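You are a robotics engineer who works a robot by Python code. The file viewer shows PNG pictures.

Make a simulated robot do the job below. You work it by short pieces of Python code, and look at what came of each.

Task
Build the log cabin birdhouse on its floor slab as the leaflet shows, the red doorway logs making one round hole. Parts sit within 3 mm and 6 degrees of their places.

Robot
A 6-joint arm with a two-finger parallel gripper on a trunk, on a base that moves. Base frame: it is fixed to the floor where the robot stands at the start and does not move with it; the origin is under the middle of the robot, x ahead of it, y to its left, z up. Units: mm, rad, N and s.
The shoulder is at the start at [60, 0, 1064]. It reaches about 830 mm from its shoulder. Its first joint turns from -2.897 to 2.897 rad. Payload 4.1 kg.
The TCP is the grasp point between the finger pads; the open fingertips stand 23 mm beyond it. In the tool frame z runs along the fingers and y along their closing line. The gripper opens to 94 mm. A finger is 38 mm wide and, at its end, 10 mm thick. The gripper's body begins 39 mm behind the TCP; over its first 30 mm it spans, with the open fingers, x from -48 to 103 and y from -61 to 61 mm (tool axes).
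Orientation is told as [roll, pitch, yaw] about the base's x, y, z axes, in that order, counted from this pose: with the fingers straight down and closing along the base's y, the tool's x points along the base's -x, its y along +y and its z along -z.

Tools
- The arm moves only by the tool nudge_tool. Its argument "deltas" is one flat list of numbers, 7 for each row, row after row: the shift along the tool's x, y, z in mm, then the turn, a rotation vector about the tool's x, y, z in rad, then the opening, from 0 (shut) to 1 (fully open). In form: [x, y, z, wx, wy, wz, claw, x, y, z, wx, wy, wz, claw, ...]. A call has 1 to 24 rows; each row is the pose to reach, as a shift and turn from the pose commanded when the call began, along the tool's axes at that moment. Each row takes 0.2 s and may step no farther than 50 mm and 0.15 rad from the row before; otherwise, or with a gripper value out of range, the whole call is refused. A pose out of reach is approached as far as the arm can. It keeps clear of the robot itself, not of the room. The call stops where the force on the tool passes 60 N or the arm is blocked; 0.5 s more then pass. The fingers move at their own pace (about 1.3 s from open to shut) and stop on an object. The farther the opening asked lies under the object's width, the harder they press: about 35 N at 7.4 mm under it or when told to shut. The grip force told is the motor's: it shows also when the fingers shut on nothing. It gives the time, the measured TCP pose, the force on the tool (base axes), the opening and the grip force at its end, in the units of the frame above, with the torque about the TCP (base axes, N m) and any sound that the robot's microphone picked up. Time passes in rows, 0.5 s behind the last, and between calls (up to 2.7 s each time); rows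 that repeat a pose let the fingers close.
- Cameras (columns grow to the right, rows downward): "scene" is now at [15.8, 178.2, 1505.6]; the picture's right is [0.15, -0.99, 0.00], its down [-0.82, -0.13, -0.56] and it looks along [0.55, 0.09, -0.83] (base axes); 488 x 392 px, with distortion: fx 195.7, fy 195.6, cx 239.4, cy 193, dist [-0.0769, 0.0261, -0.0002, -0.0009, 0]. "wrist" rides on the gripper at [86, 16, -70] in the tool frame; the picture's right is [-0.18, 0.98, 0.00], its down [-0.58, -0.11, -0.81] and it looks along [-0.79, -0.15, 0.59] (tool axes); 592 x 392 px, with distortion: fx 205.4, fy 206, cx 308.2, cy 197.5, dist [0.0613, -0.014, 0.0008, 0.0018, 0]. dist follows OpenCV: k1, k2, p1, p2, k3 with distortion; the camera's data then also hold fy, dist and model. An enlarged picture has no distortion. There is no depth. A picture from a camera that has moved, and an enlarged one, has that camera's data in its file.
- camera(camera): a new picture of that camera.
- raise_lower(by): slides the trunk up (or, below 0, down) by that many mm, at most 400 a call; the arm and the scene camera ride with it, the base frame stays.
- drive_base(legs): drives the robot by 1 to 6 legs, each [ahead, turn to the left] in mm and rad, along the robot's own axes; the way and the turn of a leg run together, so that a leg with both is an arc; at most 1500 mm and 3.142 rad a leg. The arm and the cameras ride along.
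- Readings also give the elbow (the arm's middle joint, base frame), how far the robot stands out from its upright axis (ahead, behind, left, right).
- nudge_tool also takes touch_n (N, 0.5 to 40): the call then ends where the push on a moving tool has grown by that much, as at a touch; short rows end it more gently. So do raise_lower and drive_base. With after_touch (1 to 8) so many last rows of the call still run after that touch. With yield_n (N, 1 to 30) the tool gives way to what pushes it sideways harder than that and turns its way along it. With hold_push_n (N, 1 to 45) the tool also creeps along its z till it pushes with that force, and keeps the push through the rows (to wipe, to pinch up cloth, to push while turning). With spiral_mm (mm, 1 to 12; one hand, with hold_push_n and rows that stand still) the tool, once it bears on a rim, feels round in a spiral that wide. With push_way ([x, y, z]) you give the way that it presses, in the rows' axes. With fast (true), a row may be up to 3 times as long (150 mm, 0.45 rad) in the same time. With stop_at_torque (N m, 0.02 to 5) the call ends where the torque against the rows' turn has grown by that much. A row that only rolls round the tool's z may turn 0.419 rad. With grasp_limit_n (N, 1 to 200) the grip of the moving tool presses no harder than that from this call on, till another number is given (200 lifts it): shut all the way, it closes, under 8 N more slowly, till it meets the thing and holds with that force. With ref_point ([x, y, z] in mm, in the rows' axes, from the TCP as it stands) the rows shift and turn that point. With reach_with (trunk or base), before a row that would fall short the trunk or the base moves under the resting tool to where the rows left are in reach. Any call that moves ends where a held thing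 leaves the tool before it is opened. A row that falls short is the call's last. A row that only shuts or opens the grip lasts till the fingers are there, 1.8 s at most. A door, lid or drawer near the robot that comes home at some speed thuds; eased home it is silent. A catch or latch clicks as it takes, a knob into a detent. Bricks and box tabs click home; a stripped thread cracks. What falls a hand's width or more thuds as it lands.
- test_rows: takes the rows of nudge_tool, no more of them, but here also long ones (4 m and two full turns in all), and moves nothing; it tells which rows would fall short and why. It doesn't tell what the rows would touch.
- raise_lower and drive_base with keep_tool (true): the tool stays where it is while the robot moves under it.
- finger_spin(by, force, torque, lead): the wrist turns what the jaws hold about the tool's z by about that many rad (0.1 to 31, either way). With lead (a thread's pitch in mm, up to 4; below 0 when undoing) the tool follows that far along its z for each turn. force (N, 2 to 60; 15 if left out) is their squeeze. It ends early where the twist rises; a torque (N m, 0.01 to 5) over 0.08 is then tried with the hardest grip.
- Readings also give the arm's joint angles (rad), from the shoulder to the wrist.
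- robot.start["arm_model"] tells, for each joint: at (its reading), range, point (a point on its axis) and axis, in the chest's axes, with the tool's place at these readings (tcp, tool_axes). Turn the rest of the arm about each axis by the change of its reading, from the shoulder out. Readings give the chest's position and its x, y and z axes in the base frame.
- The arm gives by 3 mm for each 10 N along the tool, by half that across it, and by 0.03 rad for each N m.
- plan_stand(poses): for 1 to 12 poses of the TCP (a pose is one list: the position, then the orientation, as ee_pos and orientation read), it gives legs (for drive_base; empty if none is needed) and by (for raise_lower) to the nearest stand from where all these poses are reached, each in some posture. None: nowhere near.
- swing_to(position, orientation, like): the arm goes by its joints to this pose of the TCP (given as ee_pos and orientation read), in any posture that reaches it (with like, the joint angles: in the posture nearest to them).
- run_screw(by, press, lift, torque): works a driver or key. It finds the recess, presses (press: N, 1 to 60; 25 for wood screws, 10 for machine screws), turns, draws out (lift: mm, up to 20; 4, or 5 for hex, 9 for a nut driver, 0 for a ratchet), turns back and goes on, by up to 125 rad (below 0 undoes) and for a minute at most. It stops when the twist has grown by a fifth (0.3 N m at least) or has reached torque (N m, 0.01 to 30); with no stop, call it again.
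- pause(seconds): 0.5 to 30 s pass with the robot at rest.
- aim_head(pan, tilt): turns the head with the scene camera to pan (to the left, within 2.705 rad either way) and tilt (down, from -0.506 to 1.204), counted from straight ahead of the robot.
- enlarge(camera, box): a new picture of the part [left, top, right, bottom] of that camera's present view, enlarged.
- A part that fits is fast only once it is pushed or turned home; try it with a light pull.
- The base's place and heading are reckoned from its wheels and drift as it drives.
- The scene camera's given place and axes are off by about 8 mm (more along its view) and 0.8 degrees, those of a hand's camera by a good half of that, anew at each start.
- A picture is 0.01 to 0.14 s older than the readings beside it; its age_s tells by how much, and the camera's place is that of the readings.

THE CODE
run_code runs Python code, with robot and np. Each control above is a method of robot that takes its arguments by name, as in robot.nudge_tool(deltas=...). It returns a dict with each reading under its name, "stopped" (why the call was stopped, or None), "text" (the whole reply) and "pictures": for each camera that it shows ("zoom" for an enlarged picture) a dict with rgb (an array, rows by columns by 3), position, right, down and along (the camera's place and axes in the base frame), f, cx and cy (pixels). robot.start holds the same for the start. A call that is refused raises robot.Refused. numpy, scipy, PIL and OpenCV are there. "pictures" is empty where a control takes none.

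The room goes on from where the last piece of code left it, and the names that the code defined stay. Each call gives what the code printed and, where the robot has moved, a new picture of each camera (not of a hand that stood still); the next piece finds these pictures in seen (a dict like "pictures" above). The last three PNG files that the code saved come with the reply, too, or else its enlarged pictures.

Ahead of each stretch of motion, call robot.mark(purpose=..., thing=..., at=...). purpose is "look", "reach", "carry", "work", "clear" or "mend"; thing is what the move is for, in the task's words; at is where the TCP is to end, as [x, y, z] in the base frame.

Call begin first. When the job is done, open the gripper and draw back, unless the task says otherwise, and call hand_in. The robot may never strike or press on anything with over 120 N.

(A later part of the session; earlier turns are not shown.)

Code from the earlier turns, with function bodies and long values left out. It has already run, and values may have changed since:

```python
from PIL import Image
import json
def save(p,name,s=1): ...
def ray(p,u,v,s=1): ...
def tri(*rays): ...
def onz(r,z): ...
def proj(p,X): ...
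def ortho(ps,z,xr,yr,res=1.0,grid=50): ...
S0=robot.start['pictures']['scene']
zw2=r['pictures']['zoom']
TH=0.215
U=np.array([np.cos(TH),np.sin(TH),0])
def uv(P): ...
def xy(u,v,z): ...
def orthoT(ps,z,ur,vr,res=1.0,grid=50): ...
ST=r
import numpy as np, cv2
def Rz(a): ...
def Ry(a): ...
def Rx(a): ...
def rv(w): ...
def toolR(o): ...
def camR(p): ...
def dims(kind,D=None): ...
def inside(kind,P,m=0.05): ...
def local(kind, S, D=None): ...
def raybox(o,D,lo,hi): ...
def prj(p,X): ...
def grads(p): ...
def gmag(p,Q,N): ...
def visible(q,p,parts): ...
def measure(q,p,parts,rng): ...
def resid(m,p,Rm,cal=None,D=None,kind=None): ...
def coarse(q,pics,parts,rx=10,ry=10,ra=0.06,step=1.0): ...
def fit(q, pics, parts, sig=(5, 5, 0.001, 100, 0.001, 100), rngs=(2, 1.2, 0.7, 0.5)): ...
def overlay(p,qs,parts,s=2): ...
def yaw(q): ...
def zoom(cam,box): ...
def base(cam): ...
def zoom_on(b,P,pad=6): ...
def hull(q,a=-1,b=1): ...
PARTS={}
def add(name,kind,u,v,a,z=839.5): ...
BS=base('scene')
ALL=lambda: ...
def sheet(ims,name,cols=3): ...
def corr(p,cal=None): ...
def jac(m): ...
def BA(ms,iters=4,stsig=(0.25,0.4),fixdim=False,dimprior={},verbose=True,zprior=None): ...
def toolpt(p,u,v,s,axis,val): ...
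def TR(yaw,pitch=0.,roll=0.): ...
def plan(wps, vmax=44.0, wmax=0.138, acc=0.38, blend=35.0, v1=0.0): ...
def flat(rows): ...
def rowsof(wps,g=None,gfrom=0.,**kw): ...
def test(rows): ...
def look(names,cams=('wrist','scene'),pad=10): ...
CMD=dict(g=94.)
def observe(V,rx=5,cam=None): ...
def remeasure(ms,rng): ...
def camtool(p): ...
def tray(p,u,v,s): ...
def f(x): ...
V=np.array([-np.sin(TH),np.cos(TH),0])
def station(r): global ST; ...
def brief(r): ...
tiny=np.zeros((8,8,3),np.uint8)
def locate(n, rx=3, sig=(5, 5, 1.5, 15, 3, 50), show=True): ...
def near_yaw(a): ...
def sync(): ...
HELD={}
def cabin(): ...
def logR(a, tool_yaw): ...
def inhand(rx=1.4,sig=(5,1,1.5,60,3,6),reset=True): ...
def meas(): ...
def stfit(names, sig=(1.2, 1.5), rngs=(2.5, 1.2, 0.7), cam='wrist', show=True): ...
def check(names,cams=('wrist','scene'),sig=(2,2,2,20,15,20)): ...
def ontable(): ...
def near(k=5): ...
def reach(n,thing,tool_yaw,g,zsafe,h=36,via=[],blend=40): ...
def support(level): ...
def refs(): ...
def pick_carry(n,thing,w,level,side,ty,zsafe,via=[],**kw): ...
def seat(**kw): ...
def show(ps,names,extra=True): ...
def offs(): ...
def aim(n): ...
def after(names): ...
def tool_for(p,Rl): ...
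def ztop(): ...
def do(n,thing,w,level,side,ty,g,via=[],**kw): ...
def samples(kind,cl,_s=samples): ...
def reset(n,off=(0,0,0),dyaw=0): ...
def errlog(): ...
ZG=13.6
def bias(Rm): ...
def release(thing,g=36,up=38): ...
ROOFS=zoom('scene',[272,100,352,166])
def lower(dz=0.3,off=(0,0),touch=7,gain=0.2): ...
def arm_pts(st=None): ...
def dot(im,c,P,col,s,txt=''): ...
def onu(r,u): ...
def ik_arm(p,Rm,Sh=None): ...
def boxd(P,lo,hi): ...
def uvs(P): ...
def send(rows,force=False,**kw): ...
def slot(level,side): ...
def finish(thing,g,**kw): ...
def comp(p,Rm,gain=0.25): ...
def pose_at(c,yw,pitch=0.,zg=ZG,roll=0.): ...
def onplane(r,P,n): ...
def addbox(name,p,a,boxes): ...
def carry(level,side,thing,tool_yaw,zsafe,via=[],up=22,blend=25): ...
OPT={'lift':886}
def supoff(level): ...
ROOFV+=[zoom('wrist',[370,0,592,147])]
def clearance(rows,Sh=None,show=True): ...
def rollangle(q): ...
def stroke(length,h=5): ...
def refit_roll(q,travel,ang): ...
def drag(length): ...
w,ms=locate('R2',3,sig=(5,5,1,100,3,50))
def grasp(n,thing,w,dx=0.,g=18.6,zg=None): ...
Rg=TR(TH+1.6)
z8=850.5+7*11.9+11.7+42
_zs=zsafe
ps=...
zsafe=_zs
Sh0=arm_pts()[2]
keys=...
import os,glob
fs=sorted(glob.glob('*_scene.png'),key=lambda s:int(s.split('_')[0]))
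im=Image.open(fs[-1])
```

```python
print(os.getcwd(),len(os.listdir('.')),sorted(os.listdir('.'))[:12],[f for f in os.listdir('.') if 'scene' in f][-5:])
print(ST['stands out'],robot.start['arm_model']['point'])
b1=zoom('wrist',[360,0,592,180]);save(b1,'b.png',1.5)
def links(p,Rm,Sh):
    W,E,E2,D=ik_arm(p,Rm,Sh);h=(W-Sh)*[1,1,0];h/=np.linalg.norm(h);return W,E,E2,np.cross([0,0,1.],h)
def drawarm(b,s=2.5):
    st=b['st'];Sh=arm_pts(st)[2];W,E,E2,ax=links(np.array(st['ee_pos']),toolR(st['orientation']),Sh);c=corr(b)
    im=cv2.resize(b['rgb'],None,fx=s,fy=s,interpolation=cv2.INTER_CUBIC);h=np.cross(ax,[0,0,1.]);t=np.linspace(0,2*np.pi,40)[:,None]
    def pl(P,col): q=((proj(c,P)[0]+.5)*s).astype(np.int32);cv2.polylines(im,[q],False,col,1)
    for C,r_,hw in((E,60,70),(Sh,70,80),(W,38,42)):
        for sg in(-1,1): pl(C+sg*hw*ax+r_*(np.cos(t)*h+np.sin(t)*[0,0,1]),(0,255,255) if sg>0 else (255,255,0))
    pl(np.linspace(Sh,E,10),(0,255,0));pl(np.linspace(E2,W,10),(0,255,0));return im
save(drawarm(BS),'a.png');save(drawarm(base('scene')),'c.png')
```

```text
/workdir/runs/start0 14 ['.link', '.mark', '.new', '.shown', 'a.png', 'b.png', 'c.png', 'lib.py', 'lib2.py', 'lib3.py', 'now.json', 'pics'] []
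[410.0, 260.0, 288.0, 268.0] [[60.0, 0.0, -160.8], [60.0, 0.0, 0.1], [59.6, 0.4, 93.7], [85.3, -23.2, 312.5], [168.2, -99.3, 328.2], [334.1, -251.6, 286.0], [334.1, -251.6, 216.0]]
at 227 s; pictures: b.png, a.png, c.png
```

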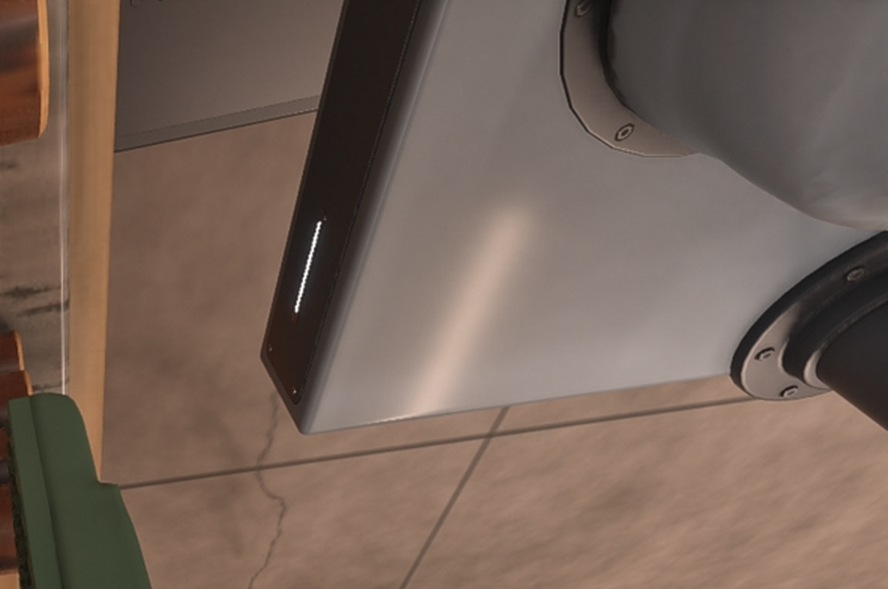

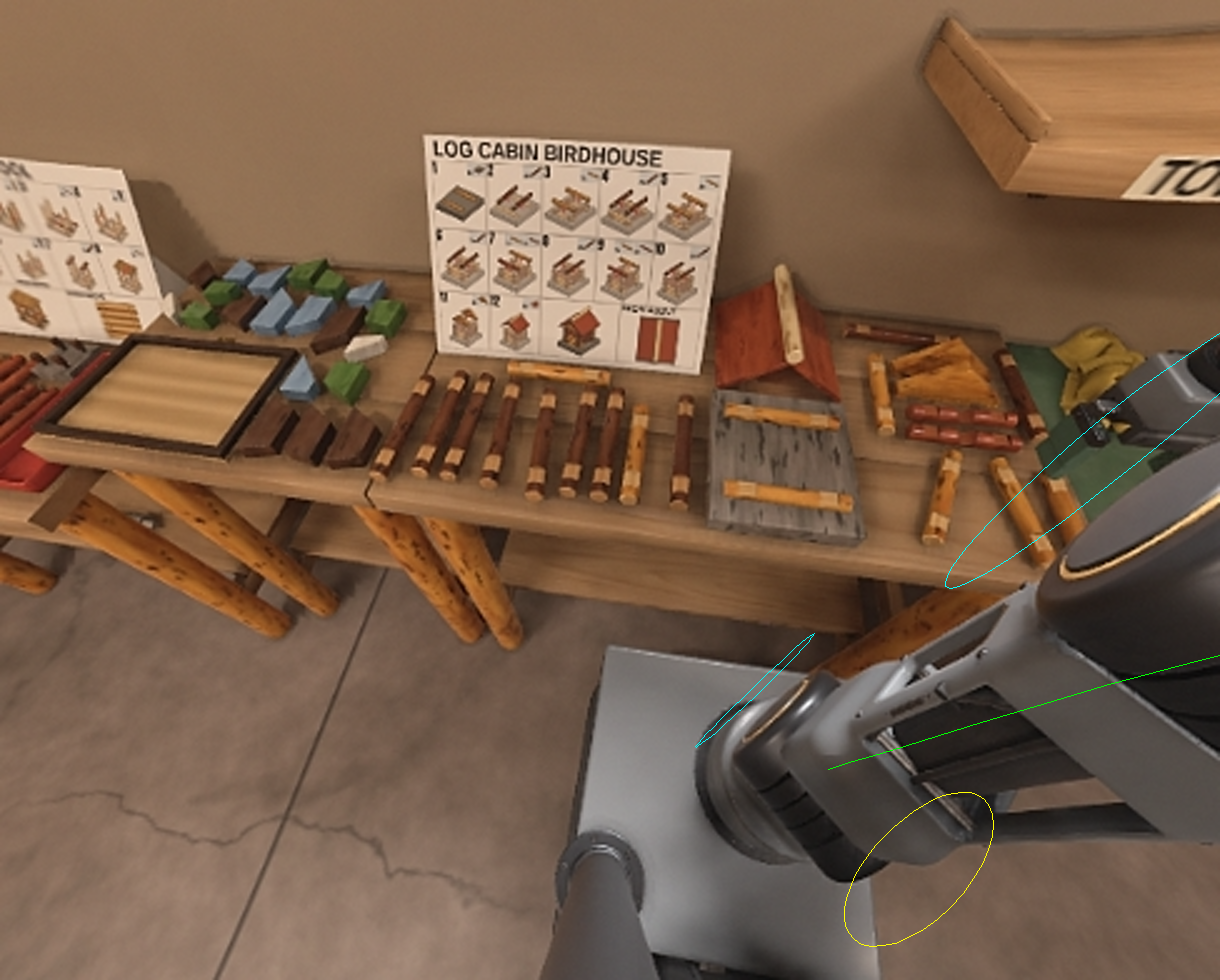

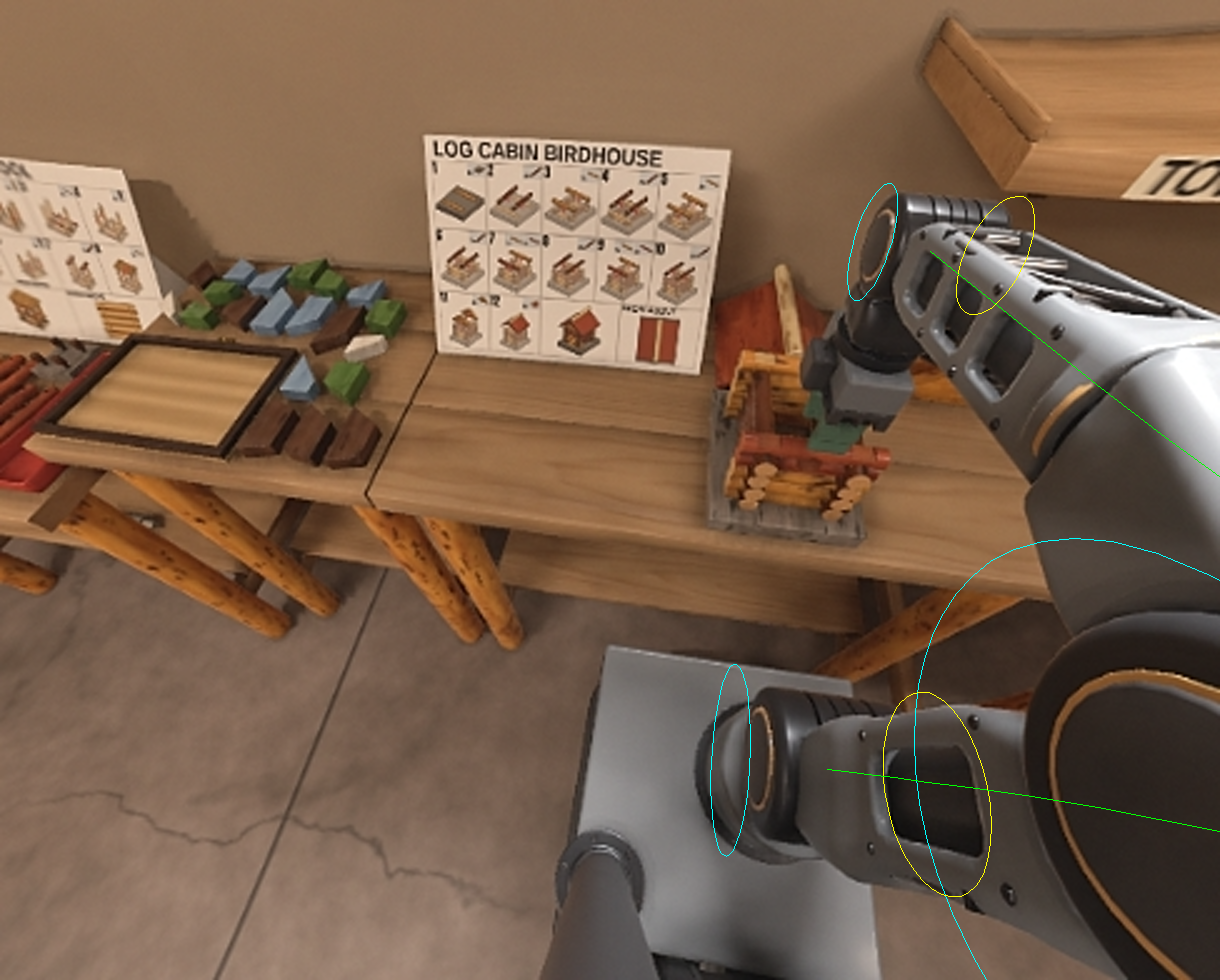

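```python
OBST={'cab':([-95,-71,850],[94,88,958])}
def spheres(p,Rm,Sh):
    W,E,E2,D=ik_arm(p,Rm,Sh);h=(W-Sh)*[1,1,0];h/=np.linalg.norm(h);ax=np.cross([0,0,1.],h);t=np.linspace(0,1,14)[:,None]
    P=np.r_[W+(E2-W)*t,Sh+(E-Sh)*t,[W+k*ax for k in(-14,0,14)],[E+k*ax for k in(-20,0,20)],[p+Rm@x for x in([86,16,-72],[0,0,-110],[0,22,-70],[0,-22,-70],[-22,0,-85])]]
    rad=np.r_[36+10*t[:,0],np.full(14,54.),[37]*3,[50]*3,26,42,32,32,28]
    return uvs(P),rad,D
def clearance(rows,Sh=None,show=True):
    out=[];Sh=arm_pts()[2] if Sh is None else Sh
    for p,Rm,*_ in rows:
        Q,rad,D=spheres(p,Rm,Sh)
        sh=(boxd(Q,[62,-1500,1163],[400,-89,1225])-rad).min();wall=(368-Q[:,0]-rad).min()
        bk=(np.minimum(boxd(Q,[110,-325,1153],[400,-290,1165]),boxd(Q,[358,-325,1030],[400,-290,1165]))-rad).min()
        lf=np.where((Q[:,1]>118-rad)&(Q[:,2]<1090+rad),(158-(Q[:,1]-123)*.045+.56*(Q[:,2]-824)-Q[:,0])*.873-rad,999).min()
        cb=min((boxd(Q[:-5],lo,hi)-rad[:-5]).min() for lo,hi in list(OBST.values())+[([-132,-400,770],[370,540,820])])
        out.append((sh,min(wall,lf),bk,cb,D))
    o=np.array(out)
    if show: print('clear shelf %.0f wall/leaflet %.0f bracket %.0f cabin %.0f  reach %.0f..%.0f'%(*o[:,:4].min(0),o[:,4].min(),o[:,4].max()))
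    return o
Bc=Sh0-60*np.array(ST['chest axes'][0]);hd=ST['robot x, y, heading'][2];print('base',uv(Bc),hd-TH)
def stand(a,t,dz):
    d=a*np.array([np.sin(t)/t,(1-np.cos(t))/t,0]) if abs(t)>1e-6 else np.array([a,0,0.])
    B=Bc+Rz(hd)@d;return B+Rz(hd+t)@[60,0,0]+[0,0,dz]
def TT(yw,lean): return rv(-V*lean)@TR(yw)   # fingers lean away from the robot, wrist toward it
keys={'D9':([(201,-374,845),(201,-374,877),(100,-360,877)],0,0.0),'D10':([(302,-206,845),(302,-206,877),(295,-150,905),(230,-145,905),(150,-160,900),(80,-190,890)],np.pi/2,0.1),
'G1':([(182,-258,880),(182,-235,910),(120,-220,900),(60,-240,895)],np.pi/2,0),'G2':([(233,-260,880),(233,-235,910),(150,-220,900)],np.pi/2,0)}
for a,t in((60,0),(80,0),(100,0),(80,-.25),(100,-.25)):
  for dz in(30,0,-30,-60):
    s='fwd %d turn %.2f dz %d: '%(a,t,dz)
    for k,(P,yw,ln) in keys.items():
        OBST['cab'][1][2]=958 if k=='D10' else 970
        o=clearance([(xy(*p),TT(TH+yw,ln)) for p in P],stand(a,t,dz),show=False);s+='%s sh %.0f cab %.0f D %.0f | '%(k,min(o[:,0].min(),o[:,2].min()),o[:,3].min(),o[:,4].max())
    print(s)
OBST['cab'][1][2]=958
save(tiny,'t.png')
```

```text
base [-428.183    3.635  914.3  ] 0.013000000000000012
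fwd 60 turn 0.00 dz 30: D9 sh 34 cab 27 D 644 | D10 sh -22 cab 16 D 638 | G1 sh -16 cab 82 D 568 | G2 sh -9 cab 46 D 613 | 
fwd 60 turn 0.00 dz 0: D9 sh 41 cab 14 D 650 | D10 sh -9 cab -8 D 644 | G1 sh -5 cab 66 D 574 | G2 sh 3 cab 24 D 619 | 
fwd 60 turn 0.00 dz -30: D9 sh 49 cab 13 D 657 | D10 sh 4 cab -47 D 651 | G1 sh 7 cab 50 D 583 | G2 sh 13 cab 3 D 627 | 
fwd 60 turn 0.00 dz -60: D9 sh 57 cab 12 D 666 | D10 sh 19 cab -54 D 660 | G1 sh 20 cab 33 D 593 | G2 sh 23 cab -19 D 636 | 
fwd 80 turn 0.00 dz 30: D9 sh 29 cab 30 D 629 | D10 sh -29 cab 29 D 620 | G1 sh -23 cab 77 D 551 | G2 sh -21 cab 49 D 596 | 
fwd 80 turn 0.00 dz 0: D9 sh 37 cab 16 D 635 | D10 sh -17 cab 7 D 626 | G1 sh -11 cab 62 D 558 | G2 sh -6 cab 30 D 602 | 
fwd 80 turn 0.00 dz -30: D9 sh 45 cab 5 D 642 | D10 sh -3 cab -15 D 633 | G1 sh 1 cab 48 D 566 | G2 sh 9 cab 10 D 610 | 
fwd 80 turn 0.00 dz -60: D9 sh 53 cab 4 D 651 | D10 sh 11 cab -40 D 642 | G1 sh 14 cab 33 D 577 | G2 sh 19 cab -10 D 619 | 
fwd 100 turn 0.00 dz 30: D9 sh 15 cab 30 D 613 | D10 sh -35 cab 33 D 602 | G1 sh -29 cab 69 D 534 | G2 sh -31 cab 47 D 578 | 
fwd 100 turn 0.00 dz 0: D9 sh 31 cab 14 D 620 | D10 sh -23 cab 13 D 608 | G1 sh -17 cab 56 D 541 | G2 sh -16 cab 30 D 585 | 
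fwd 100 turn 0.00 dz -30: D9 sh 41 cab 2 D 627 | D10 sh -10 cab -7 D 615 | G1 sh -5 cab 43 D 550 | G2 sh -0 cab 12 D 593 | 
fwd 100 turn 0.00 dz -60: D9 sh 49 cab -5 D 636 | D10 sh 5 cab -27 D 624 | G1 sh 8 cab 30 D 561 | G2 sh 15 cab -7 D 603 | 
fwd 80 turn -0.25 dz 30: D9 sh 20 cab 46 D 616 | D10 sh -29 cab 34 D 614 | G1 sh -24 cab 81 D 541 | G2 sh -23 cab 55 D 587 | 
fwd 80 turn -0.25 dz 0: D9 sh 35 cab 33 D 622 | D10 sh -17 cab 13 D 620 | G1 sh -12 cab 68 D 548 | G2 sh -9 cab 37 D 594 | 
fwd 80 turn -0.25 dz -30: D9 sh 43 cab 24 D 629 | D10 sh -3 cab -8 D 628 | G1 sh -1 cab 54 D 558 | G2 sh 8 cab 20 D 602 | 
fwd 80 turn -0.25 dz -60: D9 sh 51 cab 19 D 638 | D10 sh 11 cab -31 D 636 | G1 sh 12 cab 41 D 569 | G2 sh 18 cab 2 D 612 | 
fwd 100 turn -0.25 dz 30: D9 sh 6 cab 44 D 599 | D10 sh -37 cab 37 D 595 | G1 sh -29 cab 74 D 523 | G2 sh -32 cab 52 D 569 | 
fwd 100 turn -0.25 dz 0: D9 sh 21 cab 30 D 605 | D10 sh -23 cab 18 D 601 | G1 sh -18 cab 61 D 530 | G2 sh -19 cab 36 D 575 | 
fwd 100 turn -0.25 dz -30: D9 sh 37 cab 19 D 613 | D10 sh -10 cab -2 D 609 | G1 sh -6 cab 49 D 540 | G2 sh -3 cab 20 D 583 | 
fwd 100 turn -0.25 dz -60: D9 sh 47 cab 14 D 622 | D10 sh 4 cab -20 D 618 | G1 sh 6 cab 37 D 552 | G2 sh 14 cab 4 D 595 |
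at 227 s; pictures: t.png
```

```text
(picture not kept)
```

```python
fs=sorted(os.listdir('pics'),key=lambda s:int(s.split('_')[0]) if s[0].isdigit() else 0);print(len(fs),fs[:4],fs[-4:])
wf=[f for f in fs if 'wrist' in f];print(len(wf));print(Image.open('pics/'+wf[-1]).info)
save(tiny,'t.png')
```

```text
3716 ['000_scene.png', '000_wrist.json', '000_scene.json', '000_wrist.png'] ['1909_zoom.json', '1909_zoom.png', '1910_scene.png', '1910_scene.json']
632
{}
at 227 s; pictures: t.png
```

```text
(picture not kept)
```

```python
def loadpic(f):
    d=json.load(open('pics/'+f.replace('.png','.json')));d={k:(np.array(v) if isinstance(v,list) else v) for k,v in d.items()};d['rgb']=np.array(Image.open('pics/'+f).convert('RGB'));return d
uniq={}
for f in [f for f in wf if f.endswith('.png')]:
    d=json.load(open('pics/'+f.replace('.png','.json')));uniq[tuple(d['position'])]=f
sel=[]
for k,f in uniq.items():
    d=loadpic(f);P=uv(d['position'])
    if P[0]<-30 and abs(d['along']@V)>0.6: print(f,P.round(0),round(d['along']@V,2));sel.append(d)
k=[i for i,d in enumerate(sel) if d['along']@V<0]
pa,pb,pc_=sel[k[0]],sel[k[-1]],sel[-1]
sheet([cv2.resize(pa['rgb'][:200,:300],None,fx=2.5,fy=2.5,interpolation=cv2.INTER_CUBIC),cv2.resize(pb['rgb'][:200,:300],None,fx=2.5,fy=2.5,interpolation=cv2.INTER_CUBIC)],'a.png',2)
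```

```text
322_wrist.png [-79. -82. 985.] 0.8
348_wrist.png [-79. -80. 961.] 0.8
369_wrist.png [-78. -79. 999.] 0.8
848_wrist.png [ -52.   92. 1005.] -0.8
861_wrist.png [-38.  95. 980.] -0.8
874_wrist.png [-38.  95. 980.] -0.8
879_wrist.png [-38.  95. 980.] -0.8
908_wrist.png [ -38.   94. 1018.] -0.8
1397_wrist.png [ -79.  -78. 1027.] 0.79
1413_wrist.png [ -79.  -77. 1010.] 0.79
1457_wrist.png [ -79.  -79. 1046.] 0.79
1854_wrist.png [ -81.  -80. 1052.] 0.8
1870_wrist.png [ -80.  -77. 1030.] 0.8
1908_wrist.png [ -80.  -79. 1067.] 0.8
at 227 s; pictures: a.png
```

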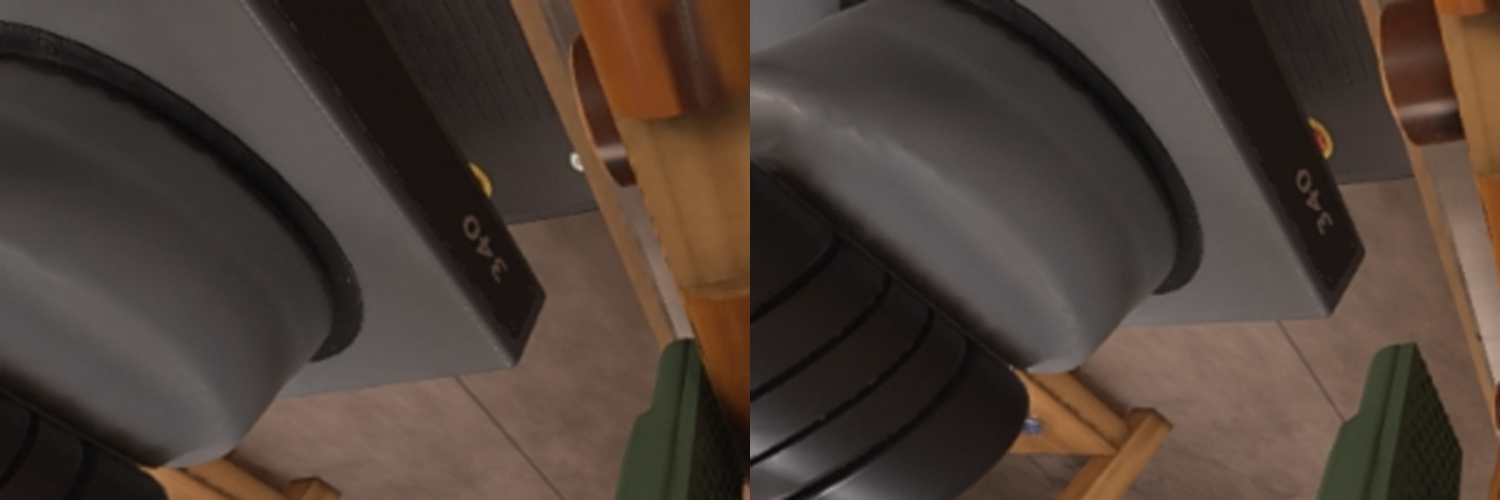

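```python
for z in(150,200,250,300,350):
    print(z,'right',uv(onz(ray(pa,505,225,2.5),z)).round(0),uv(onz(ray(pa,598,210,2.5),z)).round(0),'left',uv(onz(ray(corr(b1),115,153,1.5),z)).round(0),uv(onz(ray(corr(b1),318,112,1.5),z)).round(0))
for z in(500,550,600,650,700): print(z,'plat',uv(onz(ray(pa,515,366,2.5),z)).round(0),uv(onz(ray(corr(b1),303,433,1.5),z)).round(0))
X,e=tri(ray(corr(zw2),400,118,2),ray(corr(dict(S0,cam='scene',st=dict(time_s=0.0))),386,229));print('green corner',uv(X),e)
W0c=dict(robot.start['pictures']['wrist'],cam='wrist',st=dict(time_s=0.0))
sc=cv2.resize(S0['rgb'][180:290,270:420],None,fx=6,fy=6,interpolation=cv2.INTER_CUBIC);wc=cv2.resize(W0c['rgb'][0:140,170:320],None,fx=4.7,fy=4.7,interpolation=cv2.INTER_CUBIC)
sheet([sc,wc],'a.png',2)
```

```text
150 right [-552. -265.  150.] [-393. -265.  150.] left [-260.  267.  150.] [-475.  265.  150.]
200 right [-523. -244.  200.] [-373. -244.  200.] left [-250.  248.  200.] [-453.  246.  200.]
250 right [-493. -223.  250.] [-353. -223.  250.] left [-240.  229.  250.] [-432.  228.  250.]
300 right [-464. -202.  300.] [-333. -202.  300.] left [-230.  210.  300.] [-410.  209.  300.]
350 right [-435. -182.  350.] [-313. -181.  350.] left [-220.  191.  350.] [-389.  190.  350.]
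500 plat [-434. -277.  500.] [-385.  407.  500.]
550 plat [-396. -240.  550.] [-358.  364.  550.]
600 plat [-358. -204.  600.] [-331.  321.  600.]
650 plat [-320. -167.  650.] [-304.  278.  650.]
700 plat [-283. -131.  700.] [-277.  236.  700.]
green corner [-274.057 -410.944  800.15 ] [2.9, 2.9]
at 227 s; pictures: a.png
```

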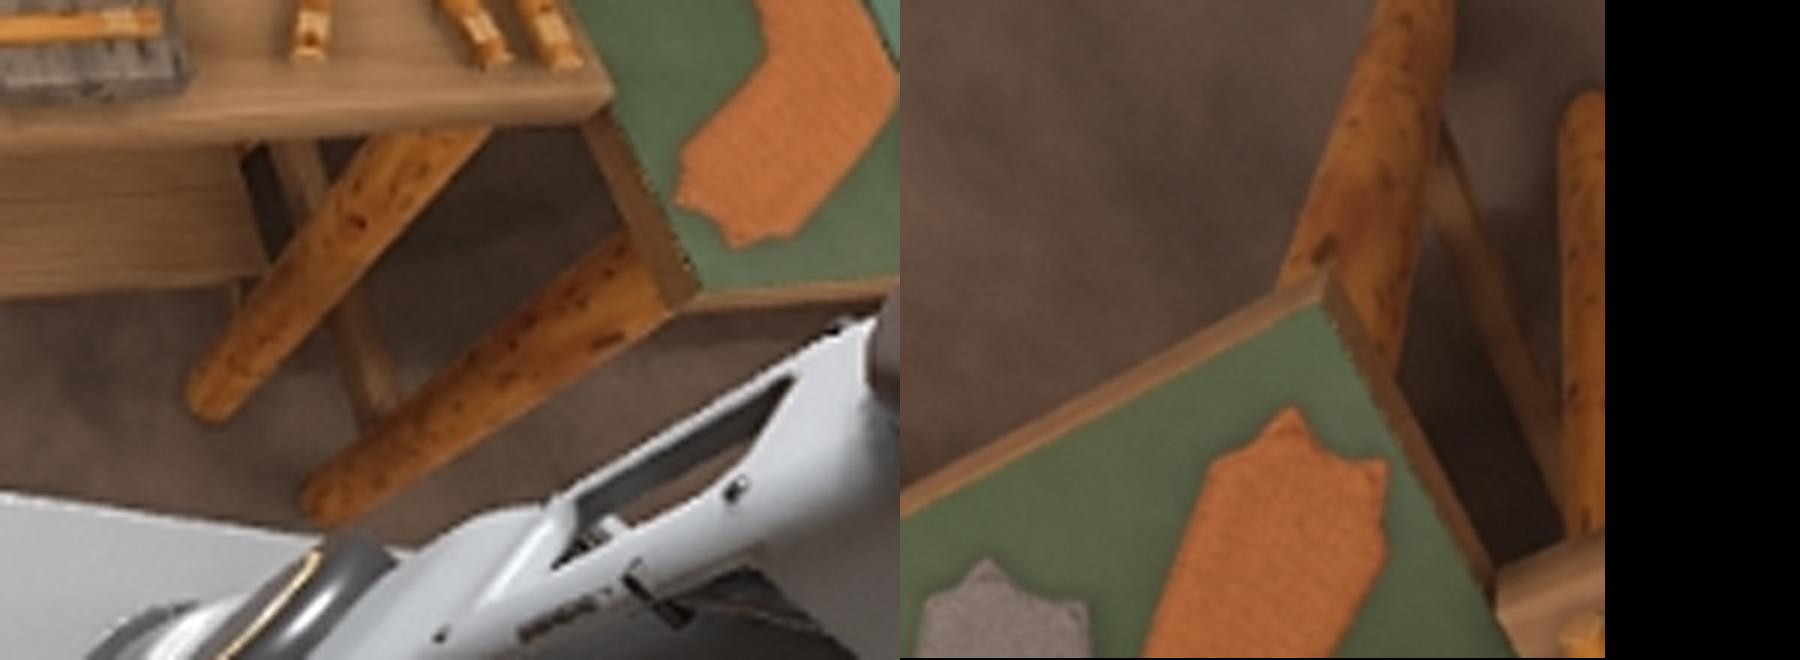

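```python
ims=[];PP=[]
for f in('348_wrist.png','1908_wrist.png'):
    d=loadpic(f);PP.append(d);ims.append(cv2.resize(d['rgb'][0:90,370:490],None,fx=6,fy=6,interpolation=cv2.INTER_CUBIC))
sheet(ims,'a.png',2)
keys={'D9':([(201,-374,845),(201,-374,877),(100,-360,870),(20,-330,880)],0,0.0),'D10':([(302,-206,845),(302,-206,877),(297,-140,900),(230,-135,900),(150,-160,895),(80,-200,880)],np.pi/2,0.0),
'G1':([(182,-258,880),(182,-235,910),(120,-220,900),(60,-240,895)],np.pi/2,0),'G2':([(233,-260,880),(233,-235,910),(150,-220,900)],np.pi/2,0)}
for us,vs in((-282,-106),(-300,-125),(-310,-140)):
  for dz in(-40,-70,-100,-130):
    s='sh %d %d dz %d: '%(us,vs,dz)
    for k,(P,yw,ln) in keys.items():
        OBST['cab'][1][2]=958 if k=='D10' else 970
        o=clearance([(xy(*p),TT(TH+yw,ln)) for p in P],xy(us,vs,914.3+dz),show=False);s+='%s sh %.0f cab %.0f D %.0f | '%(k,min(o[:,0].min(),o[:,2].min()),o[:,3].min(),o[:,4].max())
    print(s)
OBST['cab'][1][2]=958
```

```text
sh -282 -106 dz -40: D9 sh 25 cab 73 D 581 | D10 sh -4 cab 17 D 619 | G1 sh -2 cab 77 D 526 | G2 sh -3 cab 56 D 572 | 
sh -282 -106 dz -70: D9 sh 40 cab 69 D 591 | D10 sh 11 cab 1 D 629 | G1 sh 9 cab 70 D 539 | G2 sh 12 cab 46 D 584 | 
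sh -282 -106 dz -100: D9 sh 52 cab 59 D 602 | D10 sh 27 cab -8 D 639 | G1 sh 20 cab 62 D 553 | G2 sh 27 cab 36 D 597 | 
sh -282 -106 dz -130: D9 sh 62 cab 39 D 615 | D10 sh 39 cab -20 D 651 | G1 sh 31 cab 53 D 569 | G2 sh 36 cab 28 D 611 | 
sh -300 -125 dz -40: D9 sh 29 cab 92 D 588 | D10 sh 3 cab 21 D 633 | G1 sh 0 cab 94 D 538 | G2 sh 2 cab 70 D 584 | 
sh -300 -125 dz -70: D9 sh 44 cab 87 D 597 | D10 sh 18 cab 8 D 643 | G1 sh 11 cab 86 D 551 | G2 sh 18 cab 59 D 596 | 
sh -300 -125 dz -100: D9 sh 54 cab 68 D 609 | D10 sh 32 cab -9 D 653 | G1 sh 23 cab 77 D 565 | G2 sh 29 cab 48 D 609 | 
sh -300 -125 dz -130: D9 sh 64 cab 46 D 621 | D10 sh 41 cab -18 D 665 | G1 sh 34 cab 67 D 580 | G2 sh 38 cab 40 D 623 | 
sh -310 -140 dz -40: D9 sh 31 cab 105 D 590 | D10 sh 7 cab 25 D 641 | G1 sh 2 cab 104 D 544 | G2 sh 6 cab 80 D 591 | 
sh -310 -140 dz -70: D9 sh 45 cab 93 D 600 | D10 sh 22 cab 6 D 650 | G1 sh 13 cab 96 D 557 | G2 sh 21 cab 68 D 602 | 
sh -310 -140 dz -100: D9 sh 55 cab 73 D 611 | D10 sh 33 cab -1 D 661 | G1 sh 24 cab 87 D 570 | G2 sh 30 cab 58 D 615 | 
sh -310 -140 dz -130: D9 sh 65 cab 51 D 623 | D10 sh 42 cab -21 D 674 | G1 sh 36 cab 76 D 585 | G2 sh 39 cab 45 D 629 |
at 227 s; pictures: a.png
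```

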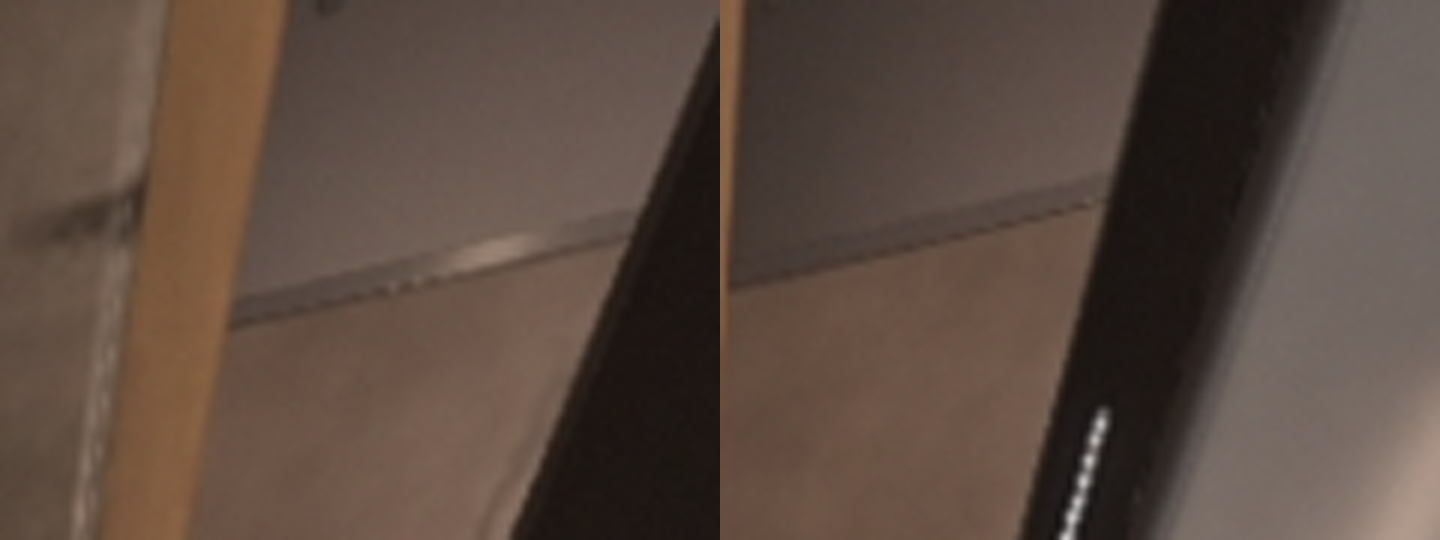

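```python
for z in(100,150,200,250,300,350):
    a1=[uv(onz(ray(PP[0],370+(x+.5)/6-.5,(y+.5)/6-.5),z))[:2] for x,y in((232,330),(630,238))];a2=[uv(onz(ray(PP[1],370+(x+.5)/6-.5,(y+.5)/6-.5),z))[:2] for x,y in((10,290),(385,203))]
    print(z,np.round(a1,0).tolist(),np.round(a2,0).tolist())
lsf=zoom('scene',[170,190,370,290]);save(lsf,'a.png',2)
def TP(yw,pv,lean=0.): return rv(-V*lean)@rv(U*pv)@TR(yw)   # pv>0: wrist toward -v
for us,vs in((-282,-106),(-290,-95),(-275,-90)):
  for dz in(-60,-80,-100):
    for dv,pv in((0,0),(-12,0),(-12,.12)):
        P=[(302,-206+dv,845,pv),(302,-206+dv,875,pv),(297,-145+dv,900,pv+.2),(230,-140+dv,900,pv+.2),(150,-160+dv,895,pv),(80,-200,880,0)]
        o=clearance([(xy(*p[:3]),TP(TH+np.pi/2,p[3])) for p in P],xy(us,vs,914.3+dz),show=False);print(us,vs,dz,dv,pv,'sh',np.minimum(o[:,0],o[:,2]).round(0),'cab',o[:,3].round(0),'D',o[:,4].max().round(0))
```

```text
100 [[-376.0, 296.0], [-583.0, 292.0]] [[-267.0, 286.0], [-491.0, 284.0]]
150 [[-359.0, 274.0], [-553.0, 270.0]] [[-258.0, 267.0], [-470.0, 266.0]]
200 [[-342.0, 253.0], [-524.0, 249.0]] [[-248.0, 248.0], [-449.0, 247.0]]
250 [[-324.0, 231.0], [-495.0, 227.0]] [[-238.0, 229.0], [-427.0, 228.0]]
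300 [[-307.0, 209.0], [-466.0, 206.0]] [[-229.0, 211.0], [-406.0, 209.0]]
350 [[-290.0, 187.0], [-436.0, 184.0]] [[-219.0, 192.0], [-385.0, 190.0]]
-282 -106 -60 0 0 sh [55. 51. 38.  9. 18. 51.] cab [ 16.  16.  14.  53.  94. 100.] D 625.0
-282 -106 -60 -12 0 sh [46. 46. 39. 10. 18. 51.] cab [ 19.  19.  16.  54.  94. 100.] D 627.0
-282 -106 -60 -12 0.12 sh [33. 33. 44. 13. 19. 51.] cab [ 23.  23.  19.  54.  93. 100.] D 630.0
-282 -106 -80 0 0 sh [55. 54. 53. 19. 24. 54.] cab [12. 12.  6. 45. 90. 97.] D 631.0
-282 -106 -80 -12 0 sh [46. 46. 53. 20. 24. 54.] cab [16. 16.  9. 46. 90. 97.] D 633.0
-282 -106 -80 -12 0.12 sh [33. 33. 53. 23. 25. 54.] cab [22. 22. 15. 47. 89. 97.] D 637.0
-282 -106 -100 0 0 sh [55. 54. 53. 30. 30. 57.] cab [12. 12.  5. 36. 85. 94.] D 639.0
-282 -106 -100 -12 0 sh [46. 46. 53. 30. 30. 57.] cab [16. 16.  8. 37. 85. 94.] D 640.0
-282 -106 -100 -12 0.12 sh [33. 33. 53. 34. 31. 57.] cab [22. 22. 14. 39. 84. 94.] D 644.0
-290 -95 -60 0 0 sh [55. 54. 48. 12. 19. 51.] cab [  8.   7.   4.  50.  94. 108.] D 634.0
-290 -95 -60 -12 0 sh [46. 46. 50. 13. 19. 51.] cab [ 10.  10.   6.  50.  94. 108.] D 636.0
-290 -95 -60 -12 0.12 sh [34. 33. 53. 17. 20. 51.] cab [ 16.  16.  10.  50.  93. 108.] D 640.0
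-290 -95 -80 0 0 sh [55. 54. 53. 23. 25. 55.] cab [  6.   6.  -1.  41.  90. 104.] D 640.0
-290 -95 -80 -12 0 sh [46. 46. 53. 23. 25. 55.] cab [  9.   9.   2.  41.  90. 104.] D 643.0
-290 -95 -80 -12 0.12 sh [34. 33. 53. 27. 26. 55.] cab [ 16.  16.   8.  42.  89. 104.] D 647.0
-290 -95 -100 0 0 sh [55. 54. 53. 33. 31. 58.] cab [  6.   6.  -2.  32.  85. 101.] D 648.0
-290 -95 -100 -12 0 sh [46. 46. 53. 34. 31. 58.] cab [  9.  10.   1.  32.  84. 101.] D 650.0
-290 -95 -100 -12 0.12 sh [34. 33. 53. 38. 32. 58.] cab [ 16.  -0.   8.  33.  83. 101.] D 654.0
-275 -90 -60 0 0 sh [53. 46. 33.  7. 17. 51.] cab [ 5.  5.  4. 46. 86. 93.] D 621.0
-275 -90 -60 -12 0 sh [46. 46. 35.  8. 18. 51.] cab [ 7.  7.  5. 46. 86. 93.] D 623.0
-275 -90 -60 -12 0.12 sh [34. 33. 40. 12. 18. 51.] cab [11. 11.  8. 45. 85. 93.] D 628.0
-275 -90 -80 0 0 sh [55. 55. 49. 18. 23. 54.] cab [ 1.  1. -4. 37. 82. 90.] D 628.0
-275 -90 -80 -12 0 sh [46. 46. 51. 18. 23. 54.] cab [ 4.  4. -2. 37. 82. 90.] D 630.0
-275 -90 -80 -12 0.12 sh [34. 33. 53. 22. 25. 54.] cab [10. 10.  3. 37. 81. 90.] D 634.0
-275 -90 -100 0 0 sh [55. 55. 53. 28. 29. 57.] cab [ 0.  0. -7. 28. 78. 87.] D 635.0
-275 -90 -100 -12 0 sh [46. 46. 53. 29. 29. 57.] cab [ 4.  4. -4. 29. 78. 87.] D 637.0
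-275 -90 -100 -12 0.12 sh [34. 33. 53. 33. 30. 57.] cab [10. 10.  2. 29. 76. 87.] D 641.0
at 227 s; pictures: a.png
```

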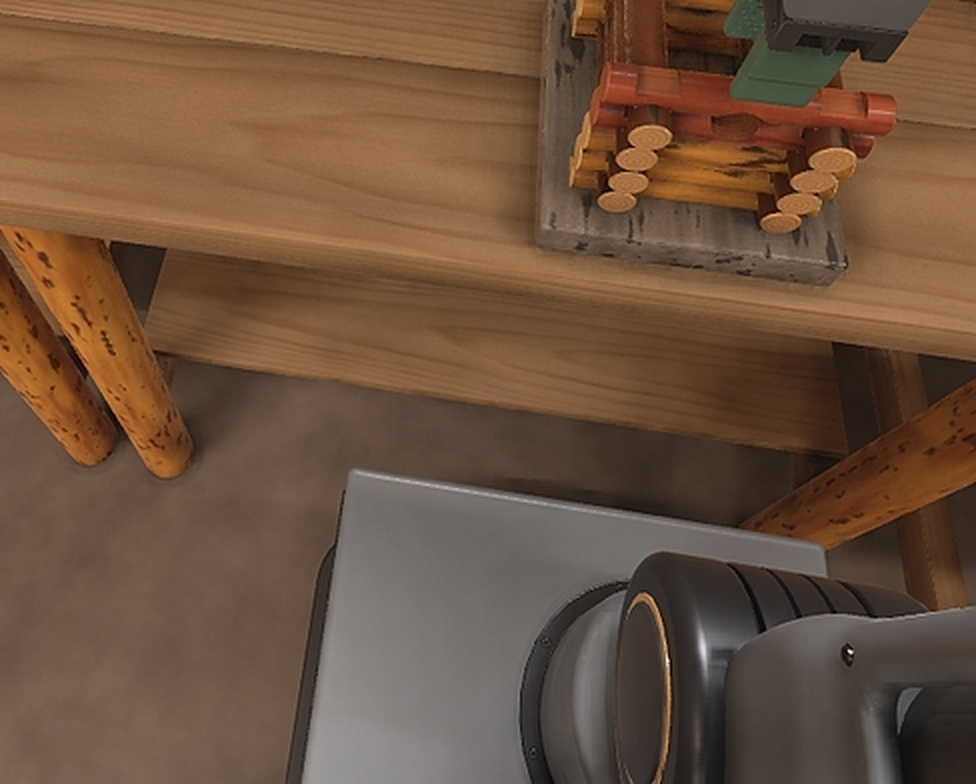

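```python
cl=corr(lsf);S0c=dict(S0,cam='scene',st=dict(time_s=0.0))
for z in(100,180,250): print(z,'base corner',(uv(onz(ray(cl,333,546,2),z))-uv(Bc)).round(0),(uv(onz(ray(cl,318,575,2),z))-uv(Bc)).round(0),(uv(onz(ray(cl,287,780,2),z))-uv(Bc)).round(0))
X,e=tri(ray(cl,845,457,2),ray(corr(S0c),270+262/6,180+275/6),ray(corr(zw2),562,126,2));print('lower shelf corner',uv(X),e)
for z in(300,330): print(uv(onz(ray(cl,148,350,2),z)),uv(onz(ray(cl,845,457,2),z)))
print('legs',uv(onz(ray(corr(S0c),270+211/6,180+398/6),0)),uv(onz(ray(corr(S0c),270+322/6,180+502/6),0)),'left',uv(onz(ray(cl,170,455,2),0)))
legs=np.array([[-86,-348],[-223,-453.]]);B2=uv(Bc)[:2];best=[]
def baseclr(c,h):
    d=(legs-c)@Rz(h)[:2,:2];return (np.linalg.norm(np.maximum(0,np.abs(d)-[258,268]),axis=1)-32).min()
for t1 in np.arange(-1.2,-.3,.05):
    for a in np.arange(60,220,10):
        h=hd-TH+t1;c=B2+a*np.array([np.cos(h),np.sin(h)])
        for t2 in(0,):
            s=c+60*np.array([np.cos(h+t2),np.sin(h+t2)]);cl_=baseclr(c,h)
            if cl_<22: continue
            for dz in(-60,-80,-100):
                P=[(302,-218,845,.1),(302,-218,875,.1),(297,-157,900,.3),(230,-152,900,.3),(150,-172,895,.1)]
                o=clearance([(xy(*p[:3]),TP(TH+np.pi/2,p[3])) for p in P],xy(*s,914.3+dz),show=False)
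                if o[:,4].max()<640: best.append((min(o[:,0].min(),o[:,3].min()),round(t1,2),a,dz,s.round(0),round(cl_),o[:,0].min().round(0),o[:,3].min().round(0),o[:,4].max().round(0)))
for b in sorted(best,key=lambda b:-b[0])[:8]: print(b)
save(tiny,'t.png')
```

```text
100 base corner [ 249.  223. -814.] [ 212.  236. -814.] [  -5.  232. -814.]
180 base corner [ 234.  220. -734.] [ 199.  232. -734.] [  -4.  228. -734.]
250 base corner [ 221.  217. -664.] [ 188.  229. -664.] [  -4.  225. -664.]
lower shelf corner [ -44.896 -313.841  350.414] [1.9, 2.1, 0.3]
[-34.302 479.568 300.   ] [ -24.161 -338.473  300.   ]
[-45.184 471.085 330.   ] [ -35.331 -323.75   330.   ]
legs [ -68.783 -353.506    0.   ] [-212.771 -464.937    0.   ] left [-77.079 486.89    0.   ]
(30.242972532830052, -0.9, 170, -100, array([-283., -175.]), 24, 30.0, 31.0, 634.0)
(30.08505490141404, -0.85, 160, -100, array([-281., -160.]), 27, 30.0, 31.0, 634.0)
(29.24640322908462, -0.8, 150, -100, array([-280., -145.]), 28, 30.0, 29.0, 635.0)
(27.44170699260316, -0.75, 140, -100, array([-280., -131.]), 29, 30.0, 27.0, 637.0)
(23.795102256084817, -0.75, 130, -80, array([-287., -124.]), 39, 24.0, 27.0, 638.0)
(23.695535654786212, -0.95, 170, -80, array([-292., -182.]), 26, 24.0, 48.0, 635.0)
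(22.987274640246, -0.8, 140, -80, array([-287., -138.]), 38, 23.0, 36.0, 635.0)
(22.921881446194206, -0.9, 160, -80, array([-289., -167.]), 34, 23.0, 48.0, 633.0)
at 227 s; pictures: t.png
```

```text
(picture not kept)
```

```python
def rel_pose(p,Rm,t1,a,dz):
    h=hd+t1;Bn=Bc+a*np.array([np.cos(h),np.sin(h),0])+[0,0,dz];Rr_=Rz(-t1)
    return Bc+Rr_@(p-Bn),Rr_@Rm
tests={'left':(xy(-1,58,972),0),'leftup':(xy(-1,58,1012),0),'right':(xy(-1,-42,1012),0),'backG':(xy(64,9,1050),np.pi/2),'frontG':(xy(-66,8,1010),np.pi/2),'frontGup':(xy(-66,8,1055),np.pi/2),'frontG-':(xy(-66,8,1055),-np.pi/2),'roof':(xy(0,8,1100),0)}
for t1,a,dz in((-.8,145,-90),(-.7,132,-80),(-.6,125,-70)):
    print(t1,a,dz,uv(Bc+(a+60)*np.array([np.cos(hd+t1),np.sin(hd+t1),0])).round(0))
    for k,(p,yw) in tests.items():
        pp,RR=rel_pose(p,TR(TH+yw),t1,a,dz);print('  ',k,robot.test_rows(deltas=flat([(pp,RR,34)]))['text'][:260].replace('\n',' '))
save(tiny,'t.png')
```

```text
-0.8 145 -90 [-283. -142.  914.]
   left every row is in reach
   leftup every row is in reach
   right every row is in reach
   backG every row is in reach
   frontG every row is in reach
   frontGup every row is in reach
   frontG- every row is in reach
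   roof every row is in reach
-0.7 132 -80 [-280. -118.  914.]
   left every row is in reach
   leftup every row is in reach
   right every row is in reach
   backG every row is in reach
   frontG every row is in reach
   frontGup every row is in reach
   frontG- every row is in reach
   roof every row is in reach
-0.6 125 -70 [-274.  -99.  914.]
   left every row is in reach
   leftup every row is in reach
   right every row is in reach
   backG every row is in reach
   frontG every row is in reach
   frontGup every row is in reach
   frontG- every row is in reach
   roof every row is in reach
at 227 s; pictures: scene, wrist, t.png
```

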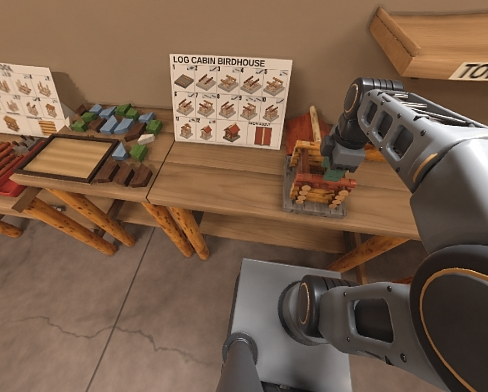

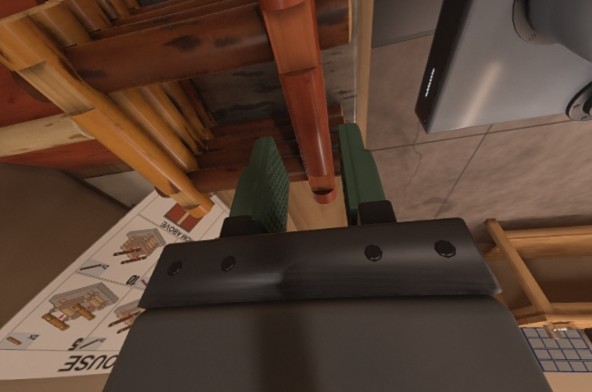

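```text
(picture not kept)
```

```python
cs=corr(ROOFS)
Pe,e=tri(ray(cs,680,643,2.5),ray(corr(ROOFV[0]),850,550,2),ray(corr(ROOFV[2]),862,456,2));print('pole end',uv(Pe),e)
Pi,e=tri(ray(cs,655,689,2.5),ray(corr(ROOFV[0]),862,456,2));print('inner apex',uv(Pi),e)
for nm,px,z in(('Lfront top',(222,812),825.5),('Lback top',(222,347),825.5),('Rback top',(860,402),825.5),('Rfront top',(950,885),825.5),('Rfront bot',(941,906),820.1)): print(nm,uv(onz(ray(cs,*px,2.5),z)).round(1))
print('pole far',uv(onz(ray(cs,614,135,2.5),Pe[2])))
save(ROOFV[3],'a.png',2);save(ROOFV[4],'b.png',2)
```

```text
pole end [127.42    3.142 904.704] [0.6, 0.9, 1.2]
inner apex [132.8     3.125 886.573] [0.4, 0.4]
Lfront top [135.7  96.6 825.5]
Lback top [335.8 104.2 825.5]
Rback top [341.5 -86.8 825.5]
Rfront top [141.  -92.5 825.5]
Rfront bot [138.6 -92.1 820.1]
pole far [337.771  10.662 904.704]
at 227 s; pictures: a.png, b.png
```

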